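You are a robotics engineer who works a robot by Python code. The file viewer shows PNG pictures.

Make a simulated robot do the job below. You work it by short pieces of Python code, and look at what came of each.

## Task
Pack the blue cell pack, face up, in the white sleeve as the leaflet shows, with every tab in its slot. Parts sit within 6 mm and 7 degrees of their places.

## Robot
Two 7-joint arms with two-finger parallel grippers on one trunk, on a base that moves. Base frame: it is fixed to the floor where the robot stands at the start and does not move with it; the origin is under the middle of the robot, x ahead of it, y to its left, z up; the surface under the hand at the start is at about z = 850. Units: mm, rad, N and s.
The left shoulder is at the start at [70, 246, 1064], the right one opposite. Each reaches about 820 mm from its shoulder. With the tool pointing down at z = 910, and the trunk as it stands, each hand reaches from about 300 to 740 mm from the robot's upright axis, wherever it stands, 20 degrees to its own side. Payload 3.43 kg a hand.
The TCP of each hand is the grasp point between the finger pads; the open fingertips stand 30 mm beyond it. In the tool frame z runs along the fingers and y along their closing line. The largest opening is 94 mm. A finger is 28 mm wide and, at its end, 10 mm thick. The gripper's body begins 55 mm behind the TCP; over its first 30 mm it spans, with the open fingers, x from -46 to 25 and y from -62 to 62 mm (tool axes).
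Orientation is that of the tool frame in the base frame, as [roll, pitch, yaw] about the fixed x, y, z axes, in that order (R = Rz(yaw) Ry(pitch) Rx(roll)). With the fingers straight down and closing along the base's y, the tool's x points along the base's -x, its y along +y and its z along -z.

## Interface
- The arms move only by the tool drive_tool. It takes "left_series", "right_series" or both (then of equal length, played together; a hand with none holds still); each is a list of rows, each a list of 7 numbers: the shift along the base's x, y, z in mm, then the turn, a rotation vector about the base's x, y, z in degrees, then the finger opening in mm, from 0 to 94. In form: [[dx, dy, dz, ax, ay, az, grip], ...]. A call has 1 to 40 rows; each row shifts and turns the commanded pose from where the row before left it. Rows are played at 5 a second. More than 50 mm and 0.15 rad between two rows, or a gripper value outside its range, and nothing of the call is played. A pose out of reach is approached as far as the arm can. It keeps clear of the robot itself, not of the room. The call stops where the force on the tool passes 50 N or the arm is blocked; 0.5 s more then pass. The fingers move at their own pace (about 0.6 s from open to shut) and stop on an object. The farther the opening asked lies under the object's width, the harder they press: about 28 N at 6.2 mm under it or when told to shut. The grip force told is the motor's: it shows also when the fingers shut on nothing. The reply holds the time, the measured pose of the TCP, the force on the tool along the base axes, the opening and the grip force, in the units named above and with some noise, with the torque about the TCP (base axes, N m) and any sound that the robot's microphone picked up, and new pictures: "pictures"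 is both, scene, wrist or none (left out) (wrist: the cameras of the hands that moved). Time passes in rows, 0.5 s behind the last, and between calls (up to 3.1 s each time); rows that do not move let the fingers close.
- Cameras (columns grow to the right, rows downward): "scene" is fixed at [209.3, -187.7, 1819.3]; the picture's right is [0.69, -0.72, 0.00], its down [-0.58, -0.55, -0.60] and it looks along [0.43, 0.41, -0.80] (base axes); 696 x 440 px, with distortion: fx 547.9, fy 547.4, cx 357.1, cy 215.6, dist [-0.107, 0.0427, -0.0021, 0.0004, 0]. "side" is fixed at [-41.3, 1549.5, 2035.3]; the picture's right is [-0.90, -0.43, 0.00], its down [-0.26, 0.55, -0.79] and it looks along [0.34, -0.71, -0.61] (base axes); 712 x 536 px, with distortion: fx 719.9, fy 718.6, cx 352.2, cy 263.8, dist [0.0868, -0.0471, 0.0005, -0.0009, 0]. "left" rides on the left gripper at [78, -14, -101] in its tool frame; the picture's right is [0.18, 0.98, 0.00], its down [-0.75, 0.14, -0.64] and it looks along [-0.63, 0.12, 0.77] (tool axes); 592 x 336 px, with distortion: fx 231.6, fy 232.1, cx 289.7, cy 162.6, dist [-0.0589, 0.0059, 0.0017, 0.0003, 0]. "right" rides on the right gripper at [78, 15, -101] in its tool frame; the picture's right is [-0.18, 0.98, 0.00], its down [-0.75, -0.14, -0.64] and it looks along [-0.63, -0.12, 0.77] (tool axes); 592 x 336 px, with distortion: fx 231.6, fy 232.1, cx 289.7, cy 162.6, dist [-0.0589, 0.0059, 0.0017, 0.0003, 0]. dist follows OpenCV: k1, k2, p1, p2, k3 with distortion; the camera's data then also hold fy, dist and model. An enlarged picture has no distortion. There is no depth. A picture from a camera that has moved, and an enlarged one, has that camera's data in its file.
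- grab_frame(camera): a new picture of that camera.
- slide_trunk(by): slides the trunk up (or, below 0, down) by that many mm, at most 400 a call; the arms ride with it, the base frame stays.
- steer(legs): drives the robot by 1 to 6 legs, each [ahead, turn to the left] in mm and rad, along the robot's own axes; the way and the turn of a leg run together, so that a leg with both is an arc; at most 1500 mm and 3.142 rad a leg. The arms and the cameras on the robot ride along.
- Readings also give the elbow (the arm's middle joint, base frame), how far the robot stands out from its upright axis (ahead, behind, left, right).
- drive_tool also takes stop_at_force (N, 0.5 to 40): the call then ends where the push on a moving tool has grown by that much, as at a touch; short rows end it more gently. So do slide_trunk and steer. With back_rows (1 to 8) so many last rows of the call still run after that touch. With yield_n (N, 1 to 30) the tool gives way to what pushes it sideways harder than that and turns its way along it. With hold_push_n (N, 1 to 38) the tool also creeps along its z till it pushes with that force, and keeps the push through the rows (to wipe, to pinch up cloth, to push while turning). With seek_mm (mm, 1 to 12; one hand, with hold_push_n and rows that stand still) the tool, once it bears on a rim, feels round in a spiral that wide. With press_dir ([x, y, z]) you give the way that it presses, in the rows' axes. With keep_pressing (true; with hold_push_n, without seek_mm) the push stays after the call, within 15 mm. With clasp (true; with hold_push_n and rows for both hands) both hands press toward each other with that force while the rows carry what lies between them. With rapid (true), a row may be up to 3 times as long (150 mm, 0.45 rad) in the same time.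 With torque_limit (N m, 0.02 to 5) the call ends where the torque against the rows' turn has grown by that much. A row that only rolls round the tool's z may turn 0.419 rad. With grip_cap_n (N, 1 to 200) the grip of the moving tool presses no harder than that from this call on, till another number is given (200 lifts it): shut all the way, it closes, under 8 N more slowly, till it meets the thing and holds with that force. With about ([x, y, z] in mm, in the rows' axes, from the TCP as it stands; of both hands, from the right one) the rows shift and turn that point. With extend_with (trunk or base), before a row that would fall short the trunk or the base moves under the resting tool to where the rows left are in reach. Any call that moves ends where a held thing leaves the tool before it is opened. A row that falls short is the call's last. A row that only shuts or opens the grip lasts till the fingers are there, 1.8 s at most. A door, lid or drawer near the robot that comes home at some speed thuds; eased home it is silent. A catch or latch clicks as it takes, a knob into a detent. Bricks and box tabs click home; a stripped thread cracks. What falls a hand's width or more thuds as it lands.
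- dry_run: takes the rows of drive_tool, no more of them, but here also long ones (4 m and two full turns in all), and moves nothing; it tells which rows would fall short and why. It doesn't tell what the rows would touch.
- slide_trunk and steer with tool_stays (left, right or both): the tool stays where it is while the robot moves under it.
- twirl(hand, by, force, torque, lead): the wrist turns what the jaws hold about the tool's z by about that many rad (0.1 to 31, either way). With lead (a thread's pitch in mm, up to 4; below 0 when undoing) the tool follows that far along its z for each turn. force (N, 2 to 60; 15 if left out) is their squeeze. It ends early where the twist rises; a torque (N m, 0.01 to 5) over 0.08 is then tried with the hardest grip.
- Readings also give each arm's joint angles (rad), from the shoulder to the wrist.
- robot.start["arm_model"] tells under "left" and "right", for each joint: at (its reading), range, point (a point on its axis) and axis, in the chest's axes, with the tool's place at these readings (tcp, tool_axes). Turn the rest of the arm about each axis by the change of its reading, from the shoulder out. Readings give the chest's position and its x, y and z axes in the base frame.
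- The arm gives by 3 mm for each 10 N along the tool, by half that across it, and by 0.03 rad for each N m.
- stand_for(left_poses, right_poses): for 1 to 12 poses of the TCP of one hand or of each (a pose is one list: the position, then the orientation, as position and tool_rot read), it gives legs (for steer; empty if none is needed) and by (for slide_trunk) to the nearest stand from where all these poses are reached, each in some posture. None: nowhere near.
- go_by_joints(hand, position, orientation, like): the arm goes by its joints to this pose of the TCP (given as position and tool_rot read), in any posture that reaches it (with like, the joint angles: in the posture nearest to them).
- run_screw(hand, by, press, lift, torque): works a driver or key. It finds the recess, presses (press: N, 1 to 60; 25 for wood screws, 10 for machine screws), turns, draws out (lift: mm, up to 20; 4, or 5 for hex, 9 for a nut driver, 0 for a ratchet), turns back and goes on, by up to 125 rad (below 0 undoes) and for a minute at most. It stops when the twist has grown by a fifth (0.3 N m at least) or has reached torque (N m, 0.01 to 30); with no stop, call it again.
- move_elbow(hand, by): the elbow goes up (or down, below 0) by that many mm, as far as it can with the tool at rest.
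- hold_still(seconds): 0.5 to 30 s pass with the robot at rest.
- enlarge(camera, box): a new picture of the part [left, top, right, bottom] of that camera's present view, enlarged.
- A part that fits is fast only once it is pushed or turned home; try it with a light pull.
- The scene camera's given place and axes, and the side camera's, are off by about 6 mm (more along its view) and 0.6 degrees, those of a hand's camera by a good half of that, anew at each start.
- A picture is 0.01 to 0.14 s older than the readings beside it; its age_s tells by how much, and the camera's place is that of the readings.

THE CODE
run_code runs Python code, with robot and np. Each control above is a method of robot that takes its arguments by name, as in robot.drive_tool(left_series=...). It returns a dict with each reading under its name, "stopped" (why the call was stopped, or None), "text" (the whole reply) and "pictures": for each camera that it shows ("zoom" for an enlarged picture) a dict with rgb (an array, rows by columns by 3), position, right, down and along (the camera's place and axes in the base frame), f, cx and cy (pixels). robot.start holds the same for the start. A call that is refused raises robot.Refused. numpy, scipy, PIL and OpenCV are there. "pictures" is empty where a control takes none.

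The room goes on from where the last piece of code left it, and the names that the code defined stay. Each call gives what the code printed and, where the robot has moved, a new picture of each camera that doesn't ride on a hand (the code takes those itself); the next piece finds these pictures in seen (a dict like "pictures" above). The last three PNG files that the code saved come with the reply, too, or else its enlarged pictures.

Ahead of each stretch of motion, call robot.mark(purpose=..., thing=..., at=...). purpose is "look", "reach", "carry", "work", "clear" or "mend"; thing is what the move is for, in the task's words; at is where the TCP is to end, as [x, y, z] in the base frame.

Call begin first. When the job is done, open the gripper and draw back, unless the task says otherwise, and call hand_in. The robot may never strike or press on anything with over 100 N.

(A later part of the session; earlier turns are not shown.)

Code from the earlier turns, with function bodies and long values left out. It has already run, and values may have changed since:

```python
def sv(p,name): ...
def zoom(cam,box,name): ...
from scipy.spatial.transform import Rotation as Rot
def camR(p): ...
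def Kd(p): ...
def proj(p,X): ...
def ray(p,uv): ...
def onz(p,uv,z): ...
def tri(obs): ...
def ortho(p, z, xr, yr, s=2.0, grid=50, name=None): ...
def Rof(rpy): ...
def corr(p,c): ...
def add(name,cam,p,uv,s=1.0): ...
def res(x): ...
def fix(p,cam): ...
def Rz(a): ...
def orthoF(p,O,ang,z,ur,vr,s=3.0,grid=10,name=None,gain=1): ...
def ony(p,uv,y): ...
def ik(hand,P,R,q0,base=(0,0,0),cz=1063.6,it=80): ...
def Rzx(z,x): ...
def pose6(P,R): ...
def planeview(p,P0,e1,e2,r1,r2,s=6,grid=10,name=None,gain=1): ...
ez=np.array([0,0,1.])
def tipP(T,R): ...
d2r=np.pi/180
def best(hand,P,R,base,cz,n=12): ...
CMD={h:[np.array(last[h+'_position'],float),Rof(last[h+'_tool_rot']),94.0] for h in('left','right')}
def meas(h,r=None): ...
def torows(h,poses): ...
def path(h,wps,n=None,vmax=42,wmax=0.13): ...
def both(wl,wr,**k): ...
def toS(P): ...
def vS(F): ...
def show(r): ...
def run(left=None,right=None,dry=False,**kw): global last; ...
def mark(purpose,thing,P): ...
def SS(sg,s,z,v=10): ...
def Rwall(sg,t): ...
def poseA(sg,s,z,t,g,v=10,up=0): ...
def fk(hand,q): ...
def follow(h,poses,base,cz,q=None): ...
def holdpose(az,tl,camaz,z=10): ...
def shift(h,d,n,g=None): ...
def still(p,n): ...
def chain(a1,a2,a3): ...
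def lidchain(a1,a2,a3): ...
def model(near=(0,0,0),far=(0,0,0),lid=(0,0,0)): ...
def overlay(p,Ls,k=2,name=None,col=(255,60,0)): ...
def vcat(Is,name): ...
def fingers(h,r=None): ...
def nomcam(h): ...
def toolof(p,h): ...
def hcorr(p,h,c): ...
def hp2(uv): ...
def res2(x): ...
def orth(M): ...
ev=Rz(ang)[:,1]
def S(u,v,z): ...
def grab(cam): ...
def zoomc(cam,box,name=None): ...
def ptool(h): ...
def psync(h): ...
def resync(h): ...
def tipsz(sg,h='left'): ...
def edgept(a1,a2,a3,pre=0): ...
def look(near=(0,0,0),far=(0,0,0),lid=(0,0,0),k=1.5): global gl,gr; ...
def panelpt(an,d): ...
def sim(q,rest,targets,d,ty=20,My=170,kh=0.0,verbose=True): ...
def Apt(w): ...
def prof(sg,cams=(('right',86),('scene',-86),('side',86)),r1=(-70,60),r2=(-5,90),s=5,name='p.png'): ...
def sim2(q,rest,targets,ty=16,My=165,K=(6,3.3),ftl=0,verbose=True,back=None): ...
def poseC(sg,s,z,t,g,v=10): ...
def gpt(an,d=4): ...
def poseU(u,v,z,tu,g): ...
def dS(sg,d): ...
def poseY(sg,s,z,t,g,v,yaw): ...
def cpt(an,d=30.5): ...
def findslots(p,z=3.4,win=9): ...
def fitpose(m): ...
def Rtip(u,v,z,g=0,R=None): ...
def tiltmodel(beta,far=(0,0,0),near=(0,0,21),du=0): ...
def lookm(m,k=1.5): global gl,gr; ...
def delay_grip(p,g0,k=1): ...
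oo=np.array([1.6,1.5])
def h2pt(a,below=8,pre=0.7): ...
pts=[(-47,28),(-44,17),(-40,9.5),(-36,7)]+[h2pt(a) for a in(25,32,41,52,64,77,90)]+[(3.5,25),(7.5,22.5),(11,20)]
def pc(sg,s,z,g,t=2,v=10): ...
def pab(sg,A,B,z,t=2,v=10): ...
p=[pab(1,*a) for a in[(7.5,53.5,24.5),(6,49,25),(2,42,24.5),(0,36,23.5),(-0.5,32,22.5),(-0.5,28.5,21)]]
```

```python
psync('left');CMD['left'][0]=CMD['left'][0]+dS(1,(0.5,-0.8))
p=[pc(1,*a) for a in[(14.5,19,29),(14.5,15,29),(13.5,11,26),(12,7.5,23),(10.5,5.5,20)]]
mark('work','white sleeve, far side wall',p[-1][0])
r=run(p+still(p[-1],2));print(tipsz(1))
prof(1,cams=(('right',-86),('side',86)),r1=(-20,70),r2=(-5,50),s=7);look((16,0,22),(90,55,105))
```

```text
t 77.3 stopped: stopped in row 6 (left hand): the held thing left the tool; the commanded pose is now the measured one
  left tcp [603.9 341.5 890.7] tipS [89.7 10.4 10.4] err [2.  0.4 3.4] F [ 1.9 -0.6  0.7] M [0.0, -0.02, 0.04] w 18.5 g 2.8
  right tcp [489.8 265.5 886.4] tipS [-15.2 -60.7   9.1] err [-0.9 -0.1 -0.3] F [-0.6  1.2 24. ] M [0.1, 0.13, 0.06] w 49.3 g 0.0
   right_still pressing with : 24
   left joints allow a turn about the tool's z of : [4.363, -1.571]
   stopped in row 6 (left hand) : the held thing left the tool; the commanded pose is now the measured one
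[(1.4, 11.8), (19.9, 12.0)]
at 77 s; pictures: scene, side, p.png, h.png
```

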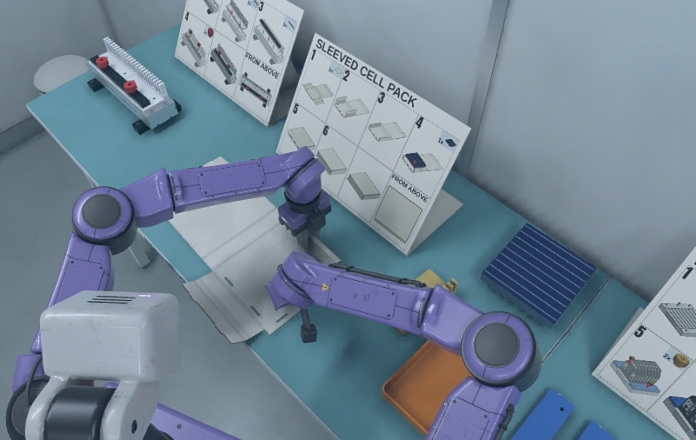

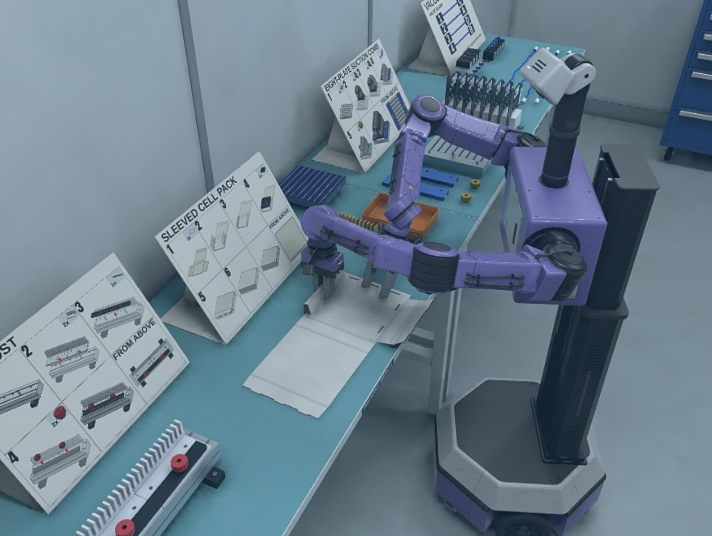

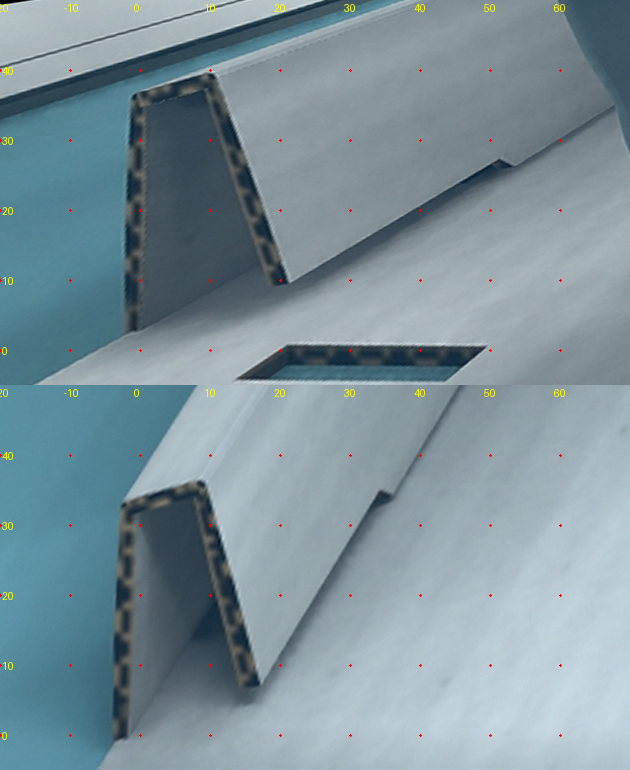

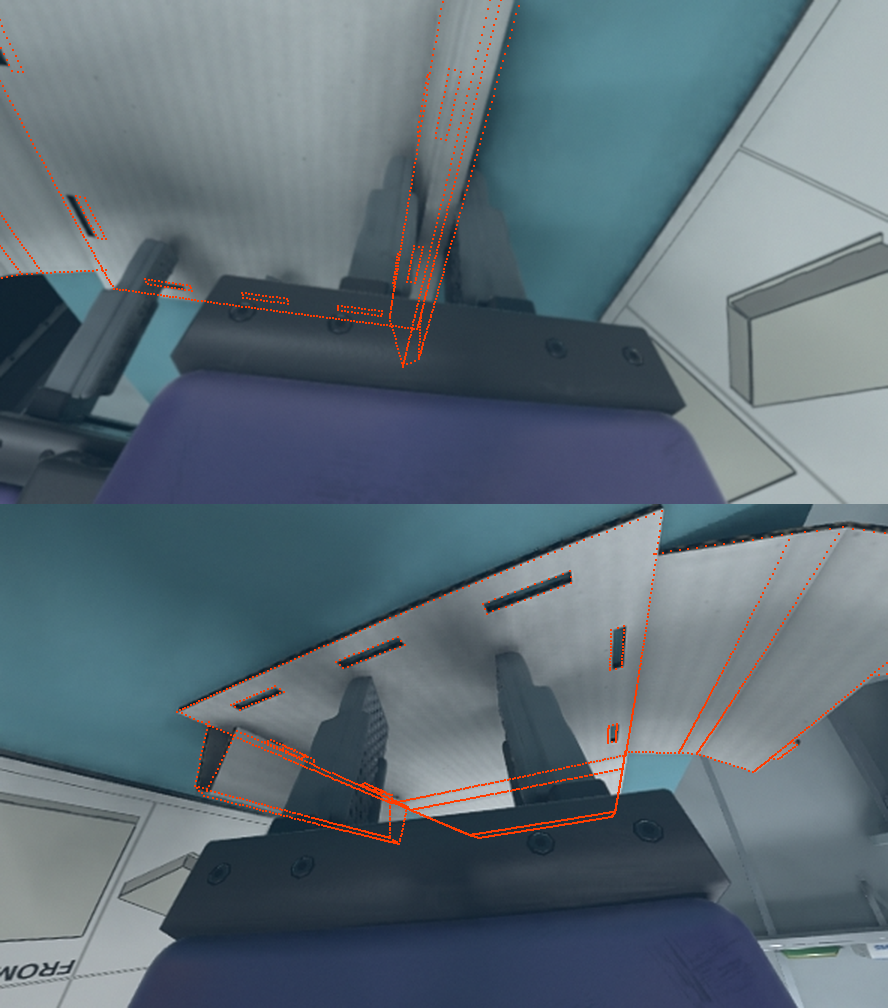

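```python
psync('left');oo=np.array([2.7,1.5])
print(Rot.from_matrix(ptool('left')[1]@CMD['left'][1].T).as_rotvec()/d2r)
CMD['left'][1]=meas('left')[1]
p=[pc(1,*a,t=0.5) for a in[(6.8,10.7,15),(5.6,11,12),(5.2,11,9),(5.2,11,9)]]
mark('work','white sleeve, far wall tabs',pc(1,5.2,6,9)[0])
r=run(p);print(tipsz(1))
prof(1,cams=(('right',-86),('side',86)),r1=(-20,70),r2=(-5,50),s=7)
```

```text
[-0.2 -1.5 -0.1]
t 78.8 stopped: None
  left tcp [607.9 340.7 890. ] tipS [93.7  9.8  9.7] err [ 2.6 -0.2 -2.8] F [ 1.6 -2.7 -0.1] M [-0.06, -0.03, 0.08] w 13.9 g 28.2
  right tcp [489.8 265.5 886.4] tipS [-15.2 -60.7   9.1] err [-0.9 -0.1 -0.3] F [-0.4  0.6 24.4] M [0.06, 0.12, 0.06] w 49.3 g 0.1
   right_still pressing with : 24
   left joints allow a turn about the tool's z of : [4.363, -1.571]
[(0.2, 11.2), (14.1, 11.3)]
at 79 s; pictures: scene, side, p.png
```

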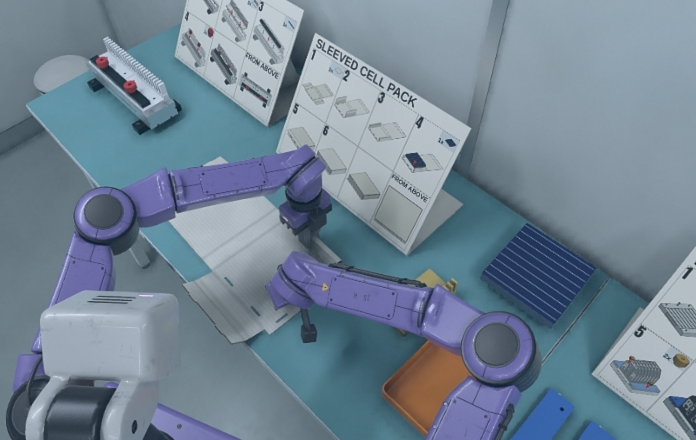

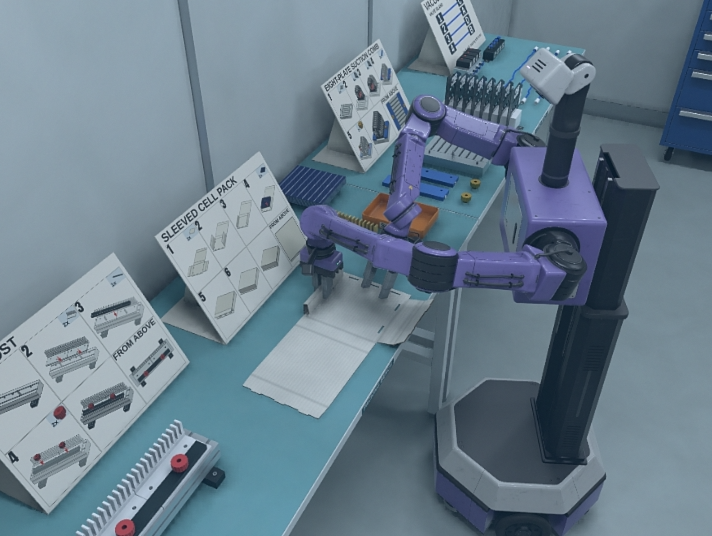

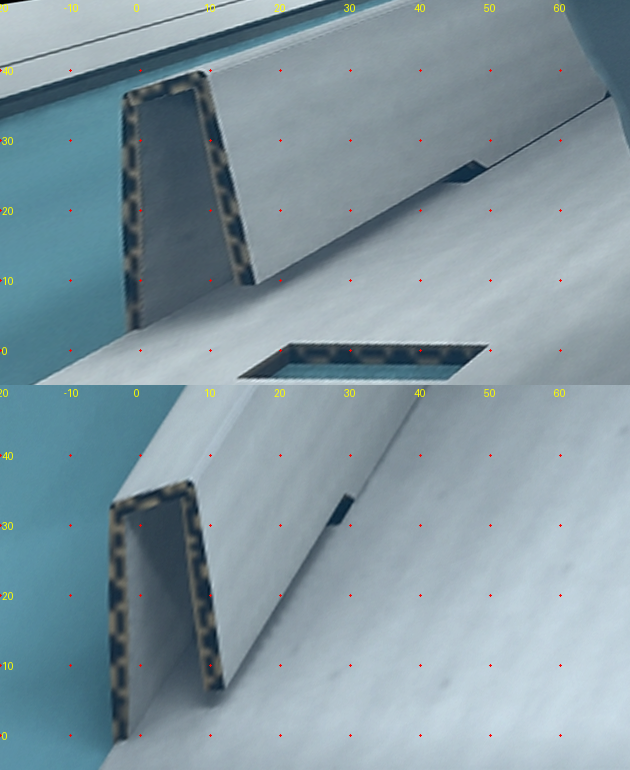

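```python
P,R,g=CMD['left']
p=[(P+dS(1,d),R,g) for d in[(-0.8,0),(-1.2,-1),(-1.2,-2.5),(-1.2,-4),(-1,-5.5),(-0.8,-7),(-0.6,-8.5),(-0.5,-10)]]
r=run(p,stop_at_force=20);print(tipsz(1))
prof(1,cams=(('right',-86),('side',86)),r1=(-20,70),r2=(-5,50),s=7)
```

```text
t 80.7 stopped: None
  left tcp [608.6 340.9 889.8] tipS [94.7 10.1  9.5] err [2.8 0.1 7. ] F [ 1.2  0.4 19. ] M [-0.03, -0.09, 0.04] w 13.9 g 28.1
  right tcp [489.7 265.4 886.4] tipS [-15.2 -60.8   9.2] err [-0.9 -0.2 -0.3] F [ 2.7  2.4 22.6] M [0.16, 0.12, 0.1] w 49.3 g 0.0
   right_still pressing with : 24
   left joints allow a turn about the tool's z of : [4.363, -1.571]
[(-1.2, 12.4), (12.7, 12.4)]
at 81 s; pictures: scene, side, p.png
```

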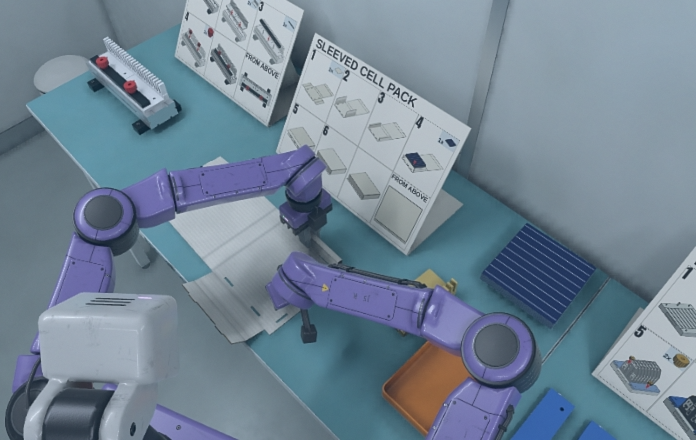

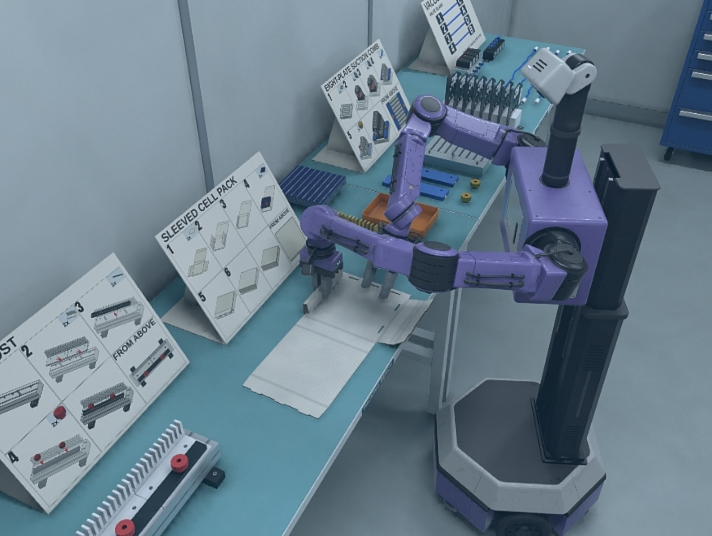

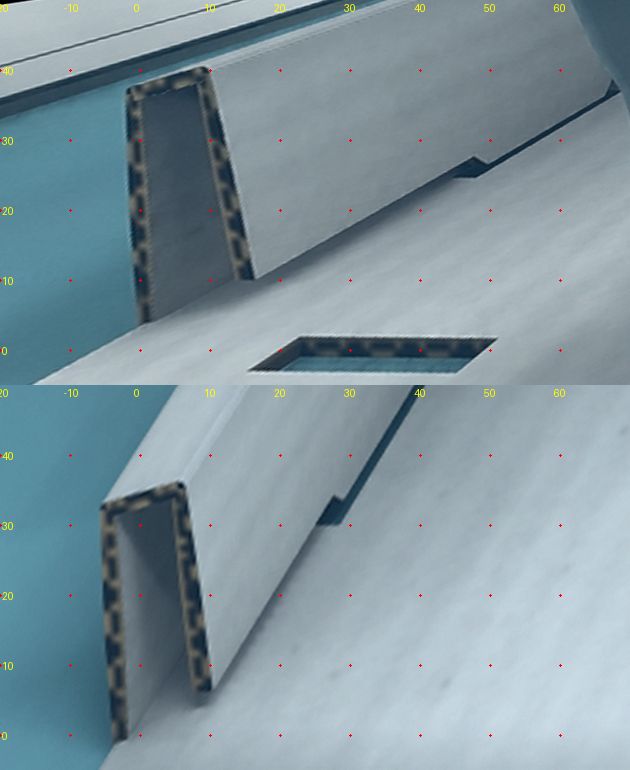

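```python
P,R,g=CMD['left']
arm=dS(1,(3.5,38.2))
def rock(sg,P,R,arm,a,dz=0):
    Q=Rot.from_rotvec(-sg*ev*a*d2r).as_matrix();return (P-arm+Q@arm+ez*dz,Q@R,g)
p=[rock(1,P,R,arm,a,dz) for a,dz in[(2,1.5),(5,3),(8,3.5),(11,3.5),(14,3.5),(17,3.5)]]
r=run(p+still(p[-1],2));print(tipsz(1));print([l for l in r['text'].split('\n') if 'sound' in l or 'heard' in l])
prof(1,cams=(('right',-86),('side',86)),r1=(-20,70),r2=(-5,50),s=7)
```

```text
t 82.4 stopped: None
  left tcp [597.5 341.9 887.8] tipS [92.1 10.5  8.8] err [2.7 0.3 4.2] F [-0.2 -0.4 13.4] M [0.04, -0.09, 0.19] w 13.8 g 28.4
  right tcp [489.7 265.4 886.4] tipS [-15.3 -60.7   9.2] err [-0.9 -0.2 -0.3] F [ 0.8  2.6 22.8] M [0.11, 0.09, 0.1] w 49.3 g 0.1
   left_mean force : [0.96, -2.12, 12.81]
   right_mean force : [2.13, 2.03, 22.67]
   right_still pressing with : 24
   left joints allow a turn about the tool's z of : [4.712, -2.094]
   heard : click, click
[(2.0, 11.6), (15.2, 7.6)]
['heard: click, click']
at 82 s; pictures: scene, side, p.png
```

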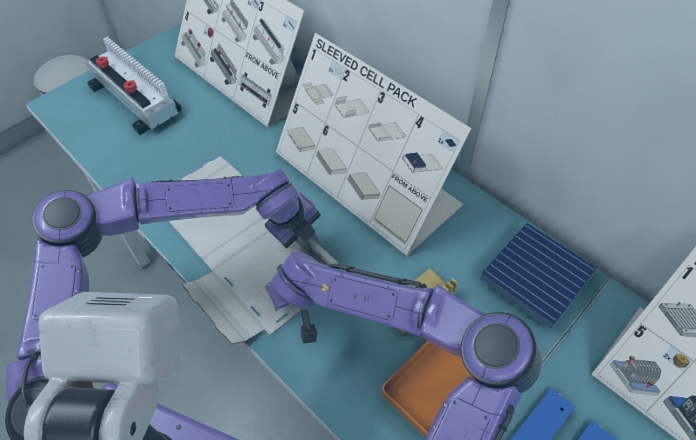

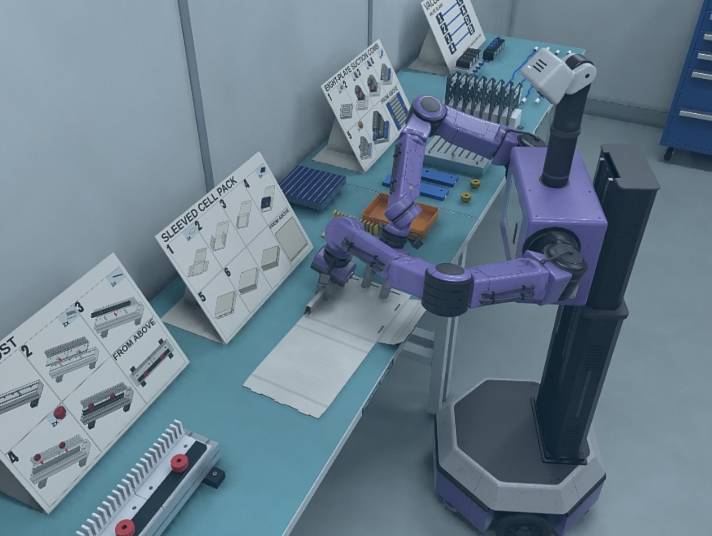

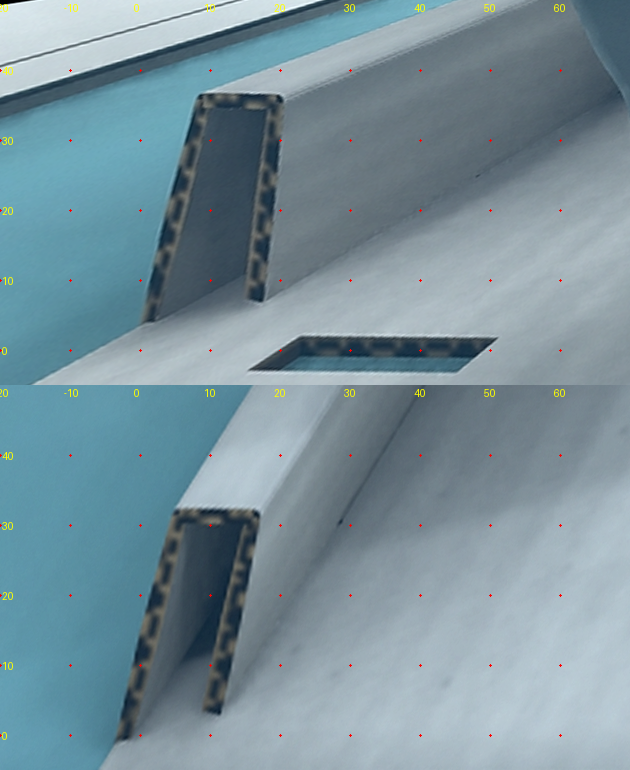

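```python
P,R,g=CMD['left']
p=[(P+ez*5,R,10),(P+ez*7+dS(1,(-1,0)),R,22)]+[pc(1,s,z,g,t) for s,z,g,t in[(5,14,34,-11),(5,22,42,-6),(5,33,48,-2)]]
mark('clear','white sleeve, far side wall',p[-1][0])
r=run(p);print(tipsz(1))
prof(1,cams=(('right',-86),('side',86)),r1=(-20,70),r2=(-5,50),s=7)
for h in('left','right'):
    m=findslots(grab(h));print(h,[(a,np.round(np.subtract(b,a),1).tolist()) for a,b in m])
```

```text
t 84.9 stopped: None
  left tcp [608.1 341.4 911. ] tipS [95.1 10.6 30.7] err [ 3.9  0.6 -3.8] F [ 0.5 -0.6  0.2] M [0.0, 0.0, 0.02] w 48.1 g 0.0
  right tcp [489.8 265.5 886.4] tipS [-15.2 -60.7   9.1] err [-0.9 -0.1 -0.3] F [-0.4  0.6 23.7] M [0.11, 0.15, 0.06] w 49.3 g 0.1
   right_still pressing with : 24
   left joints allow a turn about the tool's z of : [4.363, -1.571]
[(-17.3, 33.5), (30.7, 32.0)]
left [((-88.6, -45), [-5.5, 2.7])]
right [((-88.6, 45), [-2.2, 1.2]), ((-88.6, -45), [-1.7, 1.5]), ((-60, -91.5), [-0.9, 0.7]), ((0, -91.5), [-0.4, 1.1]), ((60, -91.5), [0.1, 1.4])]
at 85 s; pictures: scene, side, p.png
```

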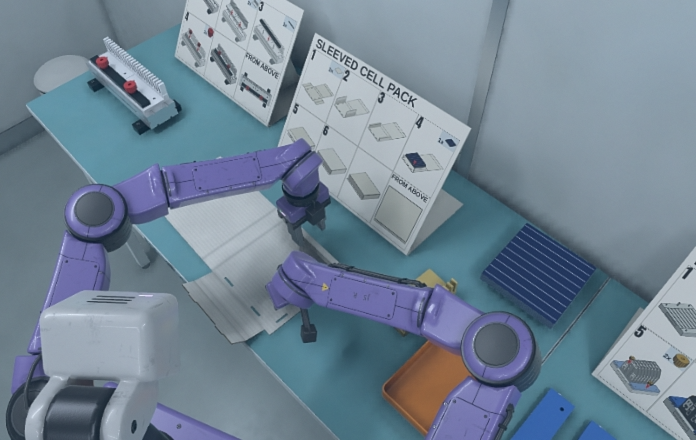

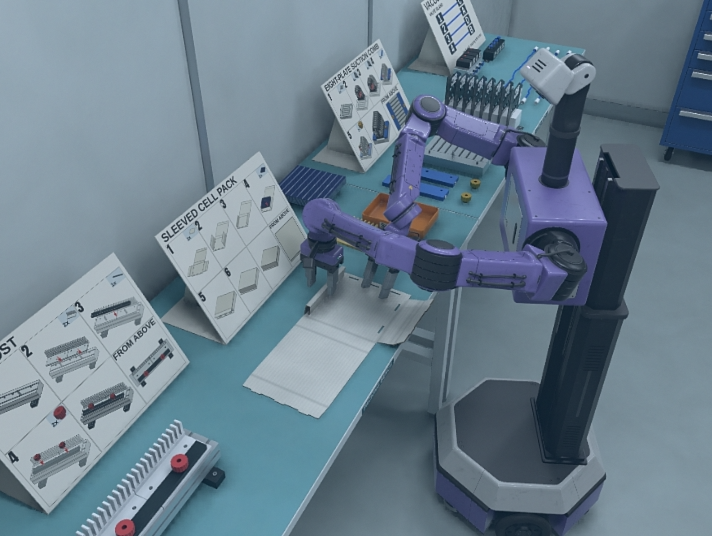

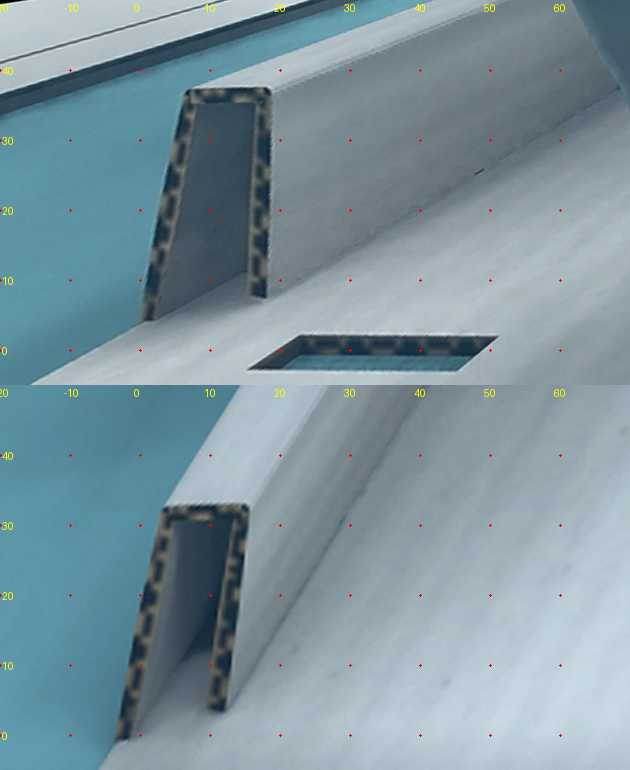

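```python
psync('left')
def pB(sg,B,z,g,t=1,v=10): return pc(sg,B-g/2,z,g,t,v)
p=[pB(1,B,z,48) for B,z in[(24,27,),(20,25),(17.5,25),(15,25.3),(13,25.5),(11,25.5)]]
mark('work','white sleeve, far side wall',p[-1][0])
r=run(p+still(p[-1],2),stop_at_force=9);print(tipsz(1))
prof(1,cams=(('right',-86),('side',86)),r1=(-20,70),r2=(-5,50),s=7)
```

```text
t 86.8 stopped: None
  left tcp [625.9 340.2 905.2] tipS [111.4  10.6  24.9] err [ 2.1  0.6 -2.1] F [-1.1  0.7  1.1] M [0.03, 0.08, 0.02] w 48.3 g 0.3
  right tcp [489.8 265.5 886.4] tipS [-15.2 -60.7   9.1] err [-0.9 -0.1 -0.3] F [ 0.2  0.5 24.6] M [0.06, 0.11, 0.04] w 49.3 g 0.0
   left_mean force : [-1.61, 0.64, 1.66]
   right_mean force : [0.43, 0.57, 23.84]
   right_still pressing with : 24
   left joints allow a turn about the tool's z of : [4.189, -1.745]
[(-36.7, 26.1), (11.6, 27.2)]
at 87 s; pictures: scene, side, p.png
```

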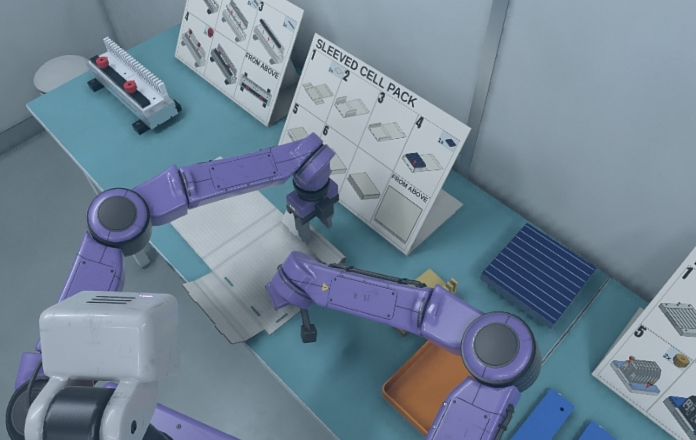

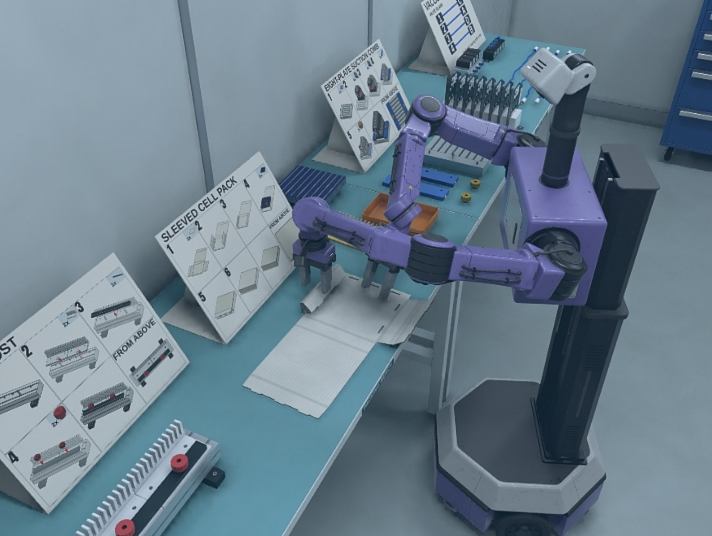

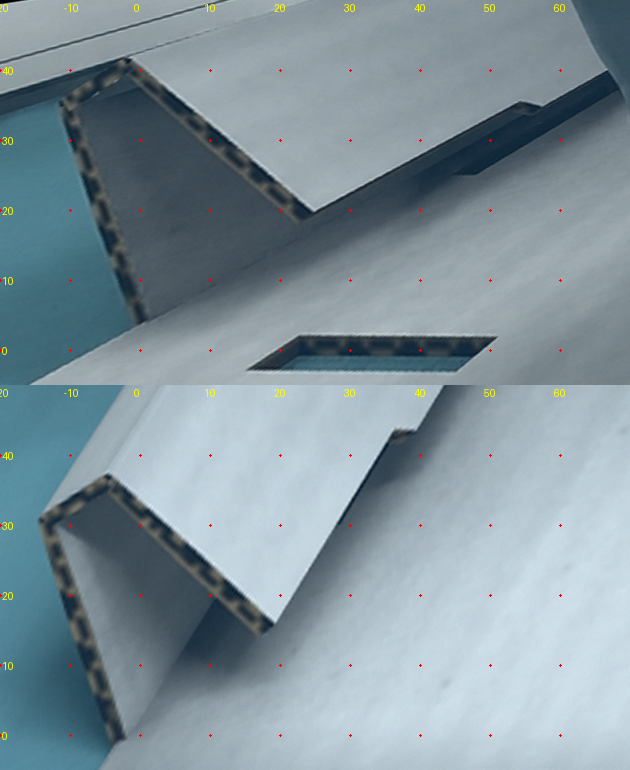

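```python
psync('left')
def pBt(sg,B,z,g,t,v=10): return pc(sg,B-g/2*np.cos(t*d2r),z-g/2*np.sin(t*d2r),g,t,v)
def pW(sg,n,a,g,t,v=10): return pc(sg,n*np.cos(t*d2r)-a*np.sin(t*d2r),1.5+n*np.sin(t*d2r)+a*np.cos(t*d2r),g,t,v)
p=[pBt(1,*a) for a in[(13,22.5,42,3),(17,18,36,6),(19,14,30,9),(18.5,12,26,12),(17,11,21,14),(14,10.5,17,14)]]+[pW(1,5.2,7,13,14),pW(1,5.2,7,9,14)]
p+=still(p[-1],1)
mark('mend','white sleeve, far wall tabs',p[-1][0])
r=run(p);print(tipsz(1))
prof(1,cams=(('right',-86),('side',86)),r1=(-20,70),r2=(-5,50),s=7)
```

```text
t 89.0 stopped: None
  left tcp [615.8 341.  890.3] tipS [94.8 10.6 10.8] err [ 1.6  0.7 -0.2] F [4.7 3.4 4. ] M [-0.06, -0.11, 0.0] w 13.1 g 16.9
  right tcp [489.7 265.5 886.4] tipS [-15.3 -60.8   9.1] err [-1.  -0.1 -0.3] F [-0.3  0.3 25.1] M [0.06, 0.12, 0.06] w 49.3 g 0.1
   left_mean force : [4.41, 1.63, 4.24]
   right_mean force : [-0.32, 0.24, 24.72]
   right_still pressing with : 24
   left joints allow a turn about the tool's z of : [4.014, -1.92]
[(-1.1, 10.7), (11.6, 13.8)]
at 89 s; pictures: scene, side, p.png
```

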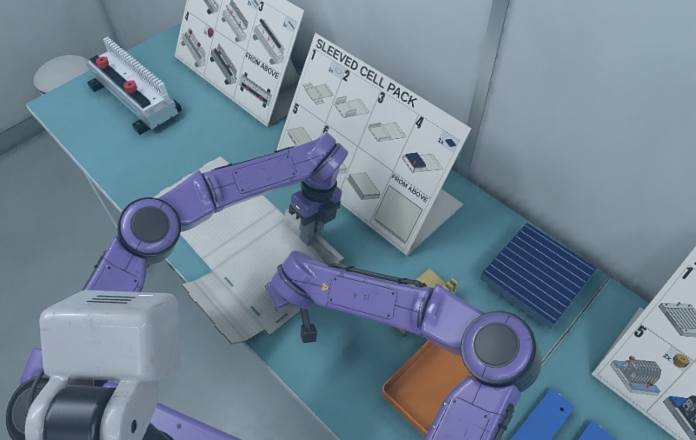

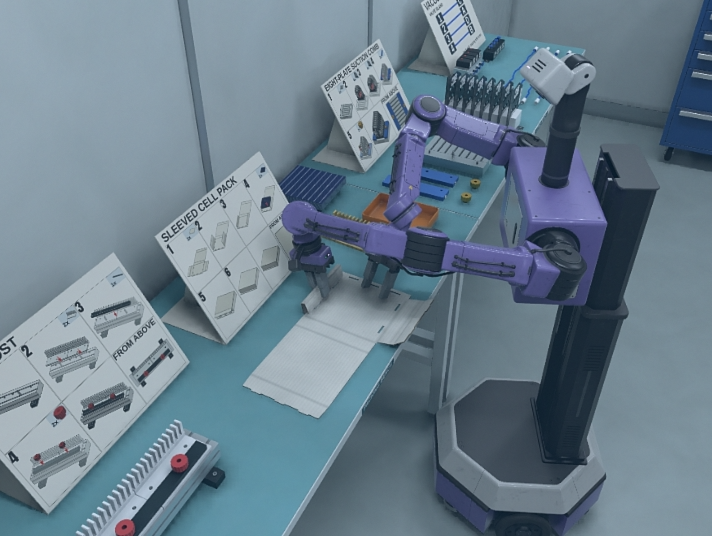

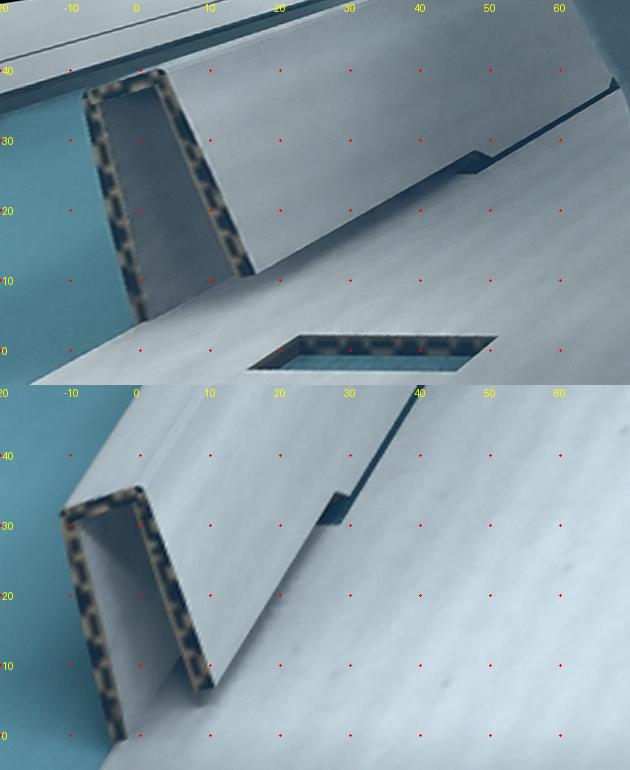

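```python
P,R,g=CMD['left'];Pk,Rk=P.copy(),R.copy()
arm=dS(1,(2.5-30*np.sin(13.7*d2r),9.3+30*np.cos(13.7*d2r)))
p=[rock(1,P+dS(1,(ds,0)),R,arm,a,dz) for a,ds,dz in[(0,-1.3,0),(2,-1.6,-1.5),(5,-1.6,-3),(8,-1.6,-4.5),(11,-1.6,-5),(13,-1.6,-5)]]
r=run(p+still(p[-1],2));print(tipsz(1))
prof(1,cams=(('right',-86),('side',86)),r1=(-20,70),r2=(-5,50),s=7)
```

```text
t 90.7 stopped: None
  left tcp [608.5 341.9 890.6] tipS [93.9 11.3 10.3] err [1.5 1.1 5.1] F [ 2.2  3.1 16.3] M [0.04, -0.02, 0.19] w 12.9 g 16.8
  right tcp [489.7 265.4 886.4] tipS [-15.3 -60.8   9.1] err [-0.9 -0.2 -0.3] F [ 1.8  1.3 24.3] M [0.1, 0.11, 0.05] w 49.3 g 0.1
   left_mean force : [2.36, 2.18, 15.88]
   right_mean force : [1.39, 1.41, 23.69]
   right_still pressing with : 24
   left joints allow a turn about the tool's z of : [4.363, -1.571]
   heard : click, click
[(0.2, 12.5), (13.1, 12.8)]
at 91 s; pictures: scene, side, p.png
```

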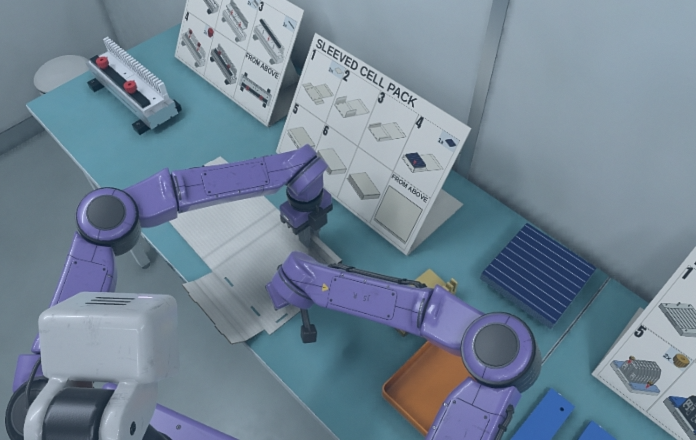

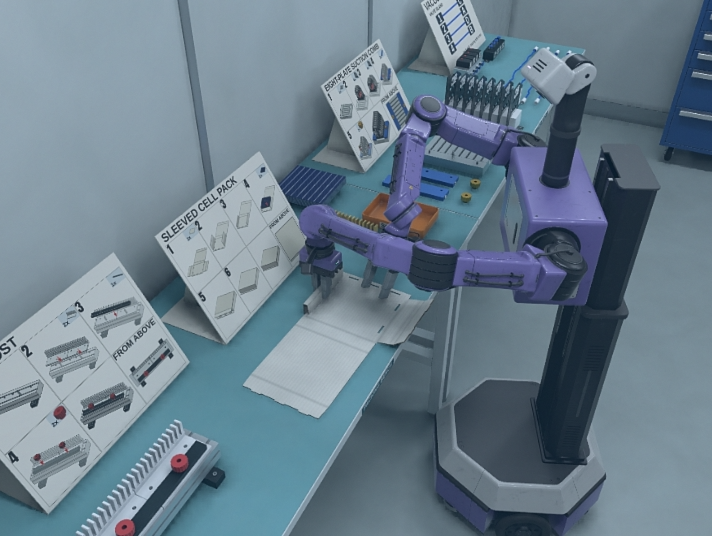

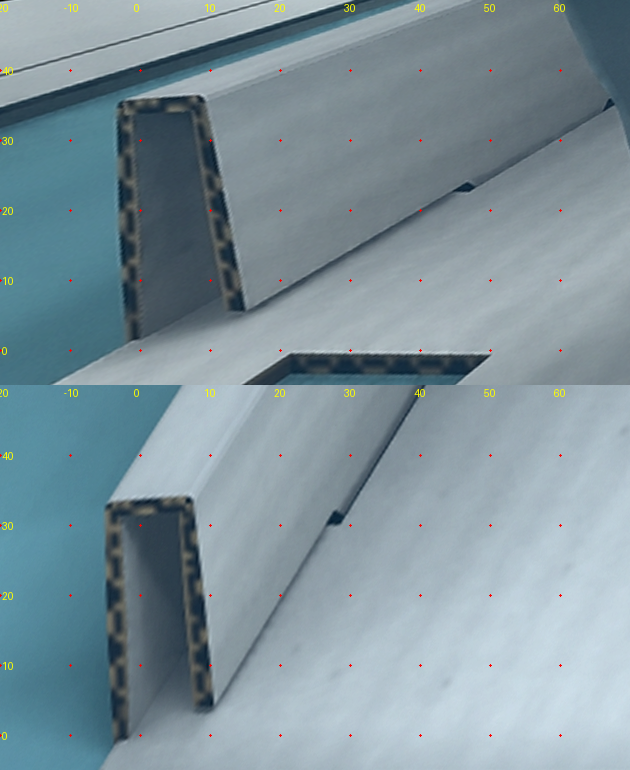

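```python
p=[rock(1,Pk+dS(1,(-1.6,0)),Rk,arm,a,dz) for a,dz in[(15,-6),(16.3,-6.5),(16.3,-6.5)]]
r=run(p)
P,R,g=CMD['left']
p=[(P+ez*3,R,14),(P+ez*7,R,24)]+[pc(1,s,z,g,t) for s,z,g,t in[(5,15,34,-1),(5,25,42,0),(5,38,48,0)]]
mark('clear','white sleeve, far side wall',p[-1][0])
r=run(p);print(tipsz(1))
prof(1,cams=(('right',-86),('side',86)),r1=(-20,70),r2=(-5,50),s=7)
prof(-1,cams=(('scene',-86),('side',86)),r1=(-90,20),r2=(-5,60),s=5,name='p2.png')
```

```text
t 91.5 stopped: None
  left tcp [605.4 341.9 889.4] tipS [92.7 11.1  9.1] err [0.6 0.9 5.7] F [ 2.6  3.1 16.6] M [0.09, -0.05, 0.04] w 12.9 g 16.3
  right tcp [489.7 265.4 886.4] tipS [-15.2 -60.8   9.1] err [-0.9 -0.2 -0.3] F [ 1.8  1.3 22.5] M [0.12, 0.12, 0.05] w 49.3 g 0.2
   right_still pressing with : 24
   left joints allow a turn about the tool's z of : [4.363, -1.571]
t 93.0 stopped: None
  left tcp [606.9 340.3 917.8] tipS [92.8  9.4 37.5] err [ 1.7 -0.6 -2. ] F [-0.8  1.   0.6] M [0.01, 0.01, -0.04] w 48.2 g 0.0
  right tcp [489.7 265.5 886.4] tipS [-15.3 -60.7   9.1] err [-1.  -0.1 -0.3] F [ 0.4  0.1 24. ] M [0.05, 0.12, 0.06] w 49.3 g 0.0
   right_still pressing with : 24
   left joints allow a turn about the tool's z of : [4.363, -1.571]
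[(-15.5, 38.7), (32.7, 39.0)]
at 93 s; pictures: scene, side, p.png, p2.png
```

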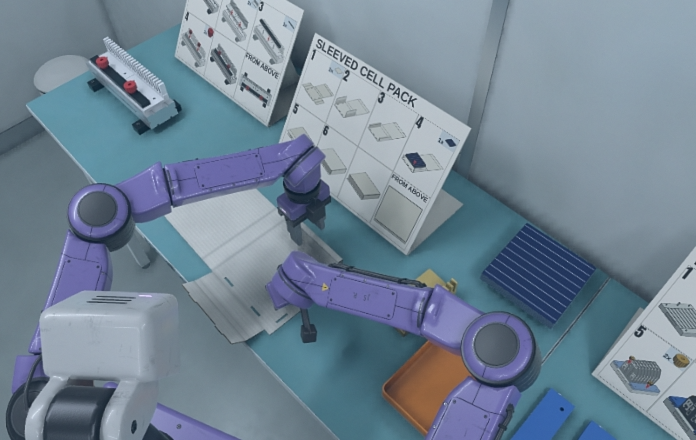

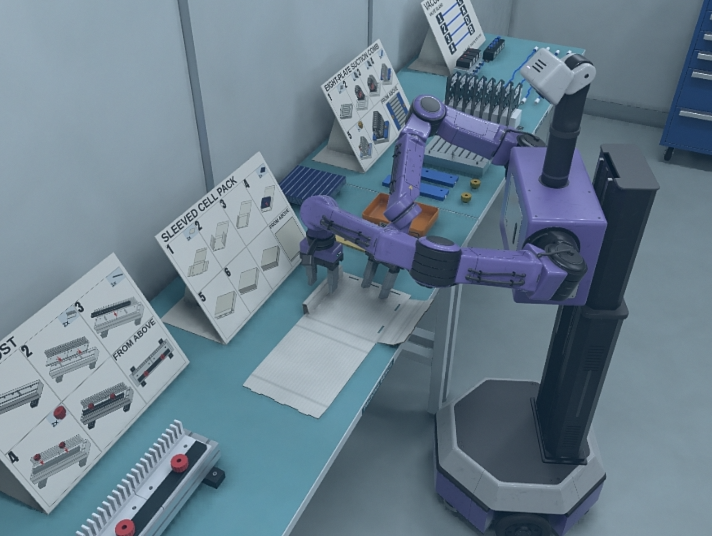

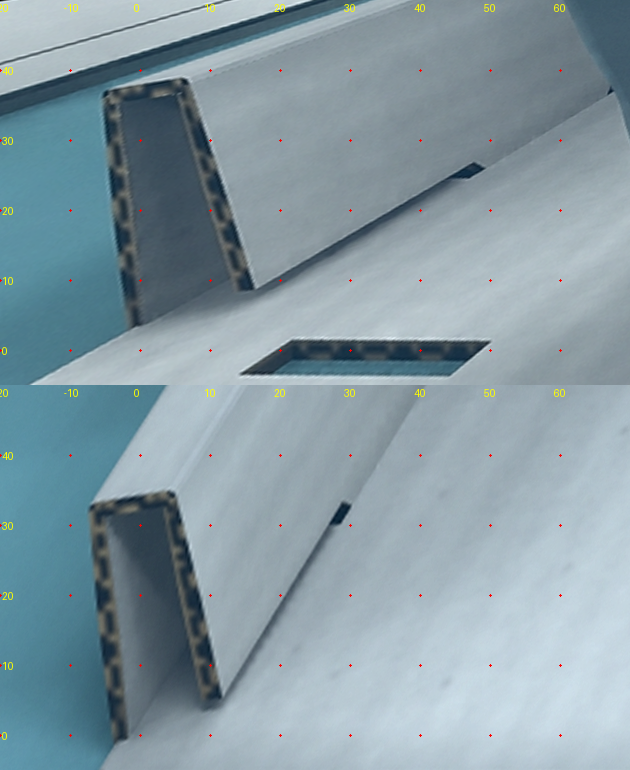

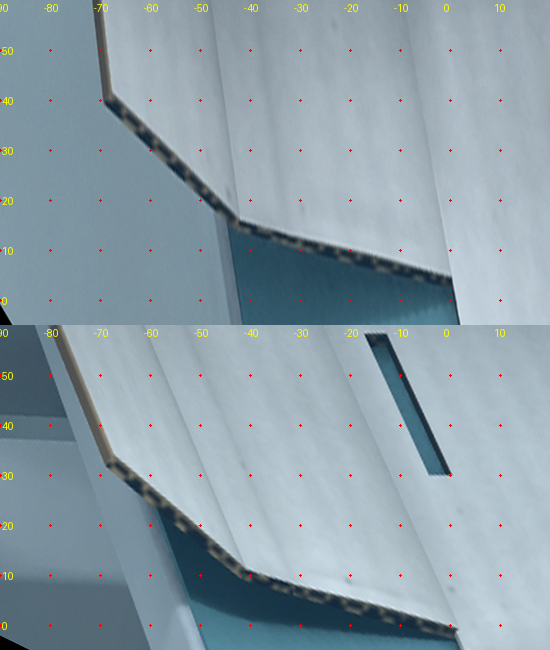

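```python
psync('left')
p=[pc(1,s,z,g,1) for s,z,g in[(4,30,40),(4,21,32),(4,14,27),(5,12,24),(7,12,24),(8.5,12,24),(10,12,24),(11,12,24)]]
mark('work','white sleeve, far wall tabs',p[-1][0])
r=run(p+still(p[-1],3),stop_at_force=6);print(tipsz(1))
prof(1,cams=(('right',-86),('side',86)),r1=(-20,70),r2=(-5,50),s=7)
```

```text
t 95.7 stopped: None
  left tcp [601.5 343.1 893.1] tipS [86.9 11.7 12.8] err [ 1.6  1.8 -0.7] F [ 4.2  0.5 -0.5] M [0.02, -0.04, 0.02] w 25.1 g 2.1
  right tcp [489.7 265.5 886.4] tipS [-15.3 -60.8   9.1] err [-1.  -0.1 -0.3] F [-1.7 -0.  25.6] M [0.06, 0.14, 0.05] w 49.3 g 0.1
   left_mean force : [4.04, -0.27, -0.22]
   right_mean force : [-1.12, 0.35, 24.44]
   right_still pressing with : 24
   left joints allow a turn about the tool's z of : [4.363, -1.571]
[(0.2, 13.2), (25.3, 13.7)]
at 96 s; pictures: scene, side, p.png
```

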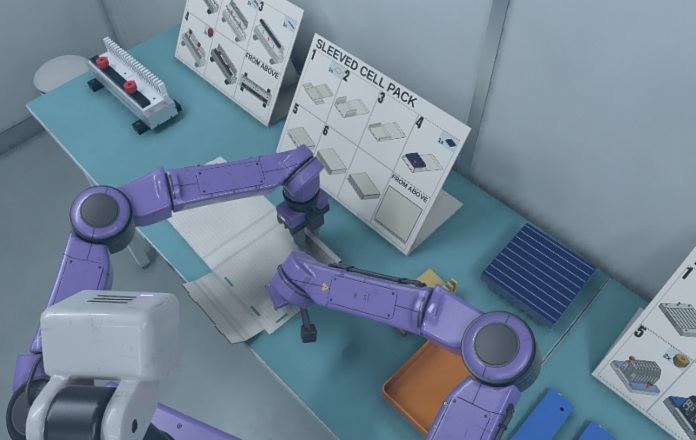

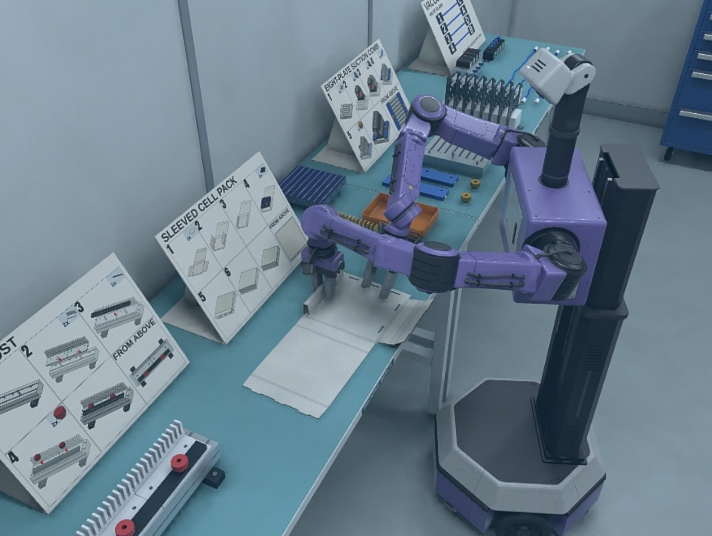

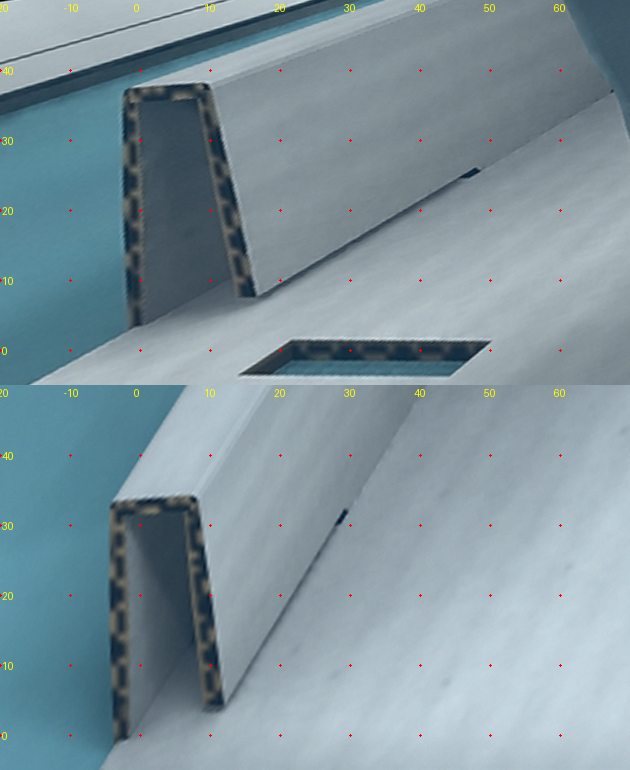

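```python
psync('left')
p=[pc(1,s,z,g,1) for s,z,g in[(8.5,11.5,21),(6.5,11,17),(5.2,10.5,13),(4.8,10,9),(4.8,9,9)]]
Pk,Rk,g=p[-1];arm=dS(1,(4.5,39.5))
p+=[rock(1,Pk,Rk,arm,a,dz) for a,dz in[(1.5,-2),(3.5,-4),(5.5,-5.5),(7.5,-6)]]
mark('work','white sleeve, far wall tabs',p[-1][0])
r=run(p+still(p[-1],2));print(tipsz(1))
prof(1,cams=(('side',86),),r1=(-20,70),r2=(-5,50),s=7,name='p2.png')
P,R,g=CMD['left']
p=[(P+ez*2,R,18),(P+ez*5,R,26),(P+ez*8,R,32)]+[pc(1,s,z,g,t) for s,z,g,t in[(5,18,38,-3),(5,28,44,-1),(5,38,48,0)]]
mark('clear','white sleeve, far side wall',p[-1][0])
r=run(p);print(tipsz(1))
prof(1,cams=(('right',-86),('side',86)),r1=(-20,70),r2=(-5,50),s=7)
```

```text
t 98.2 stopped: None
  left tcp [602.5 342.9 892.7] tipS [91.9 11.7 12.6] err [1.5 1.7 8.8] F [ 3.4  5.4 16.7] M [0.08, 0.05, 0.14] w 12.4 g 16.8
  right tcp [489.6 265.5 886.4] tipS [-15.4 -60.7   9.1] err [-1.1 -0.1 -0.3] F [ 1.2 -1.  24.2] M [0.06, 0.15, 0.04] w 49.3 g 0.0
   left_mean force : [4.05, 4.21, 15.84]
   right_mean force : [1.37, -0.04, 23.17]
   right_still pressing with : 24
   left joints allow a turn about the tool's z of : [4.538, -1.396]
[(0.5, 13.9), (12.8, 12.5)]
t 100.0 stopped: None
  left tcp [606.  341.1 919.6] tipS [91.9 10.1 39.3] err [ 0.8  0.1 -0.2] F [ 0.3  0.  -0.6] M [-0.04, 0.01, 0.0] w 48.6 g 0.1
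  right tcp [489.6 265.6 886.4] tipS [-15.4 -60.7   9.1] err [-1.1 -0.  -0.3] F [-0.4 -0.3 24.6] M [0.03, 0.18, 0.05] w 49.3 g 0.1
   right_still pressing with : 24
   left joints allow a turn about the tool's z of : [4.363, -1.571]
[(-16.1, 39.9), (32.5, 40.0)]
at 100 s; pictures: scene, side, p2.png, p.png
```

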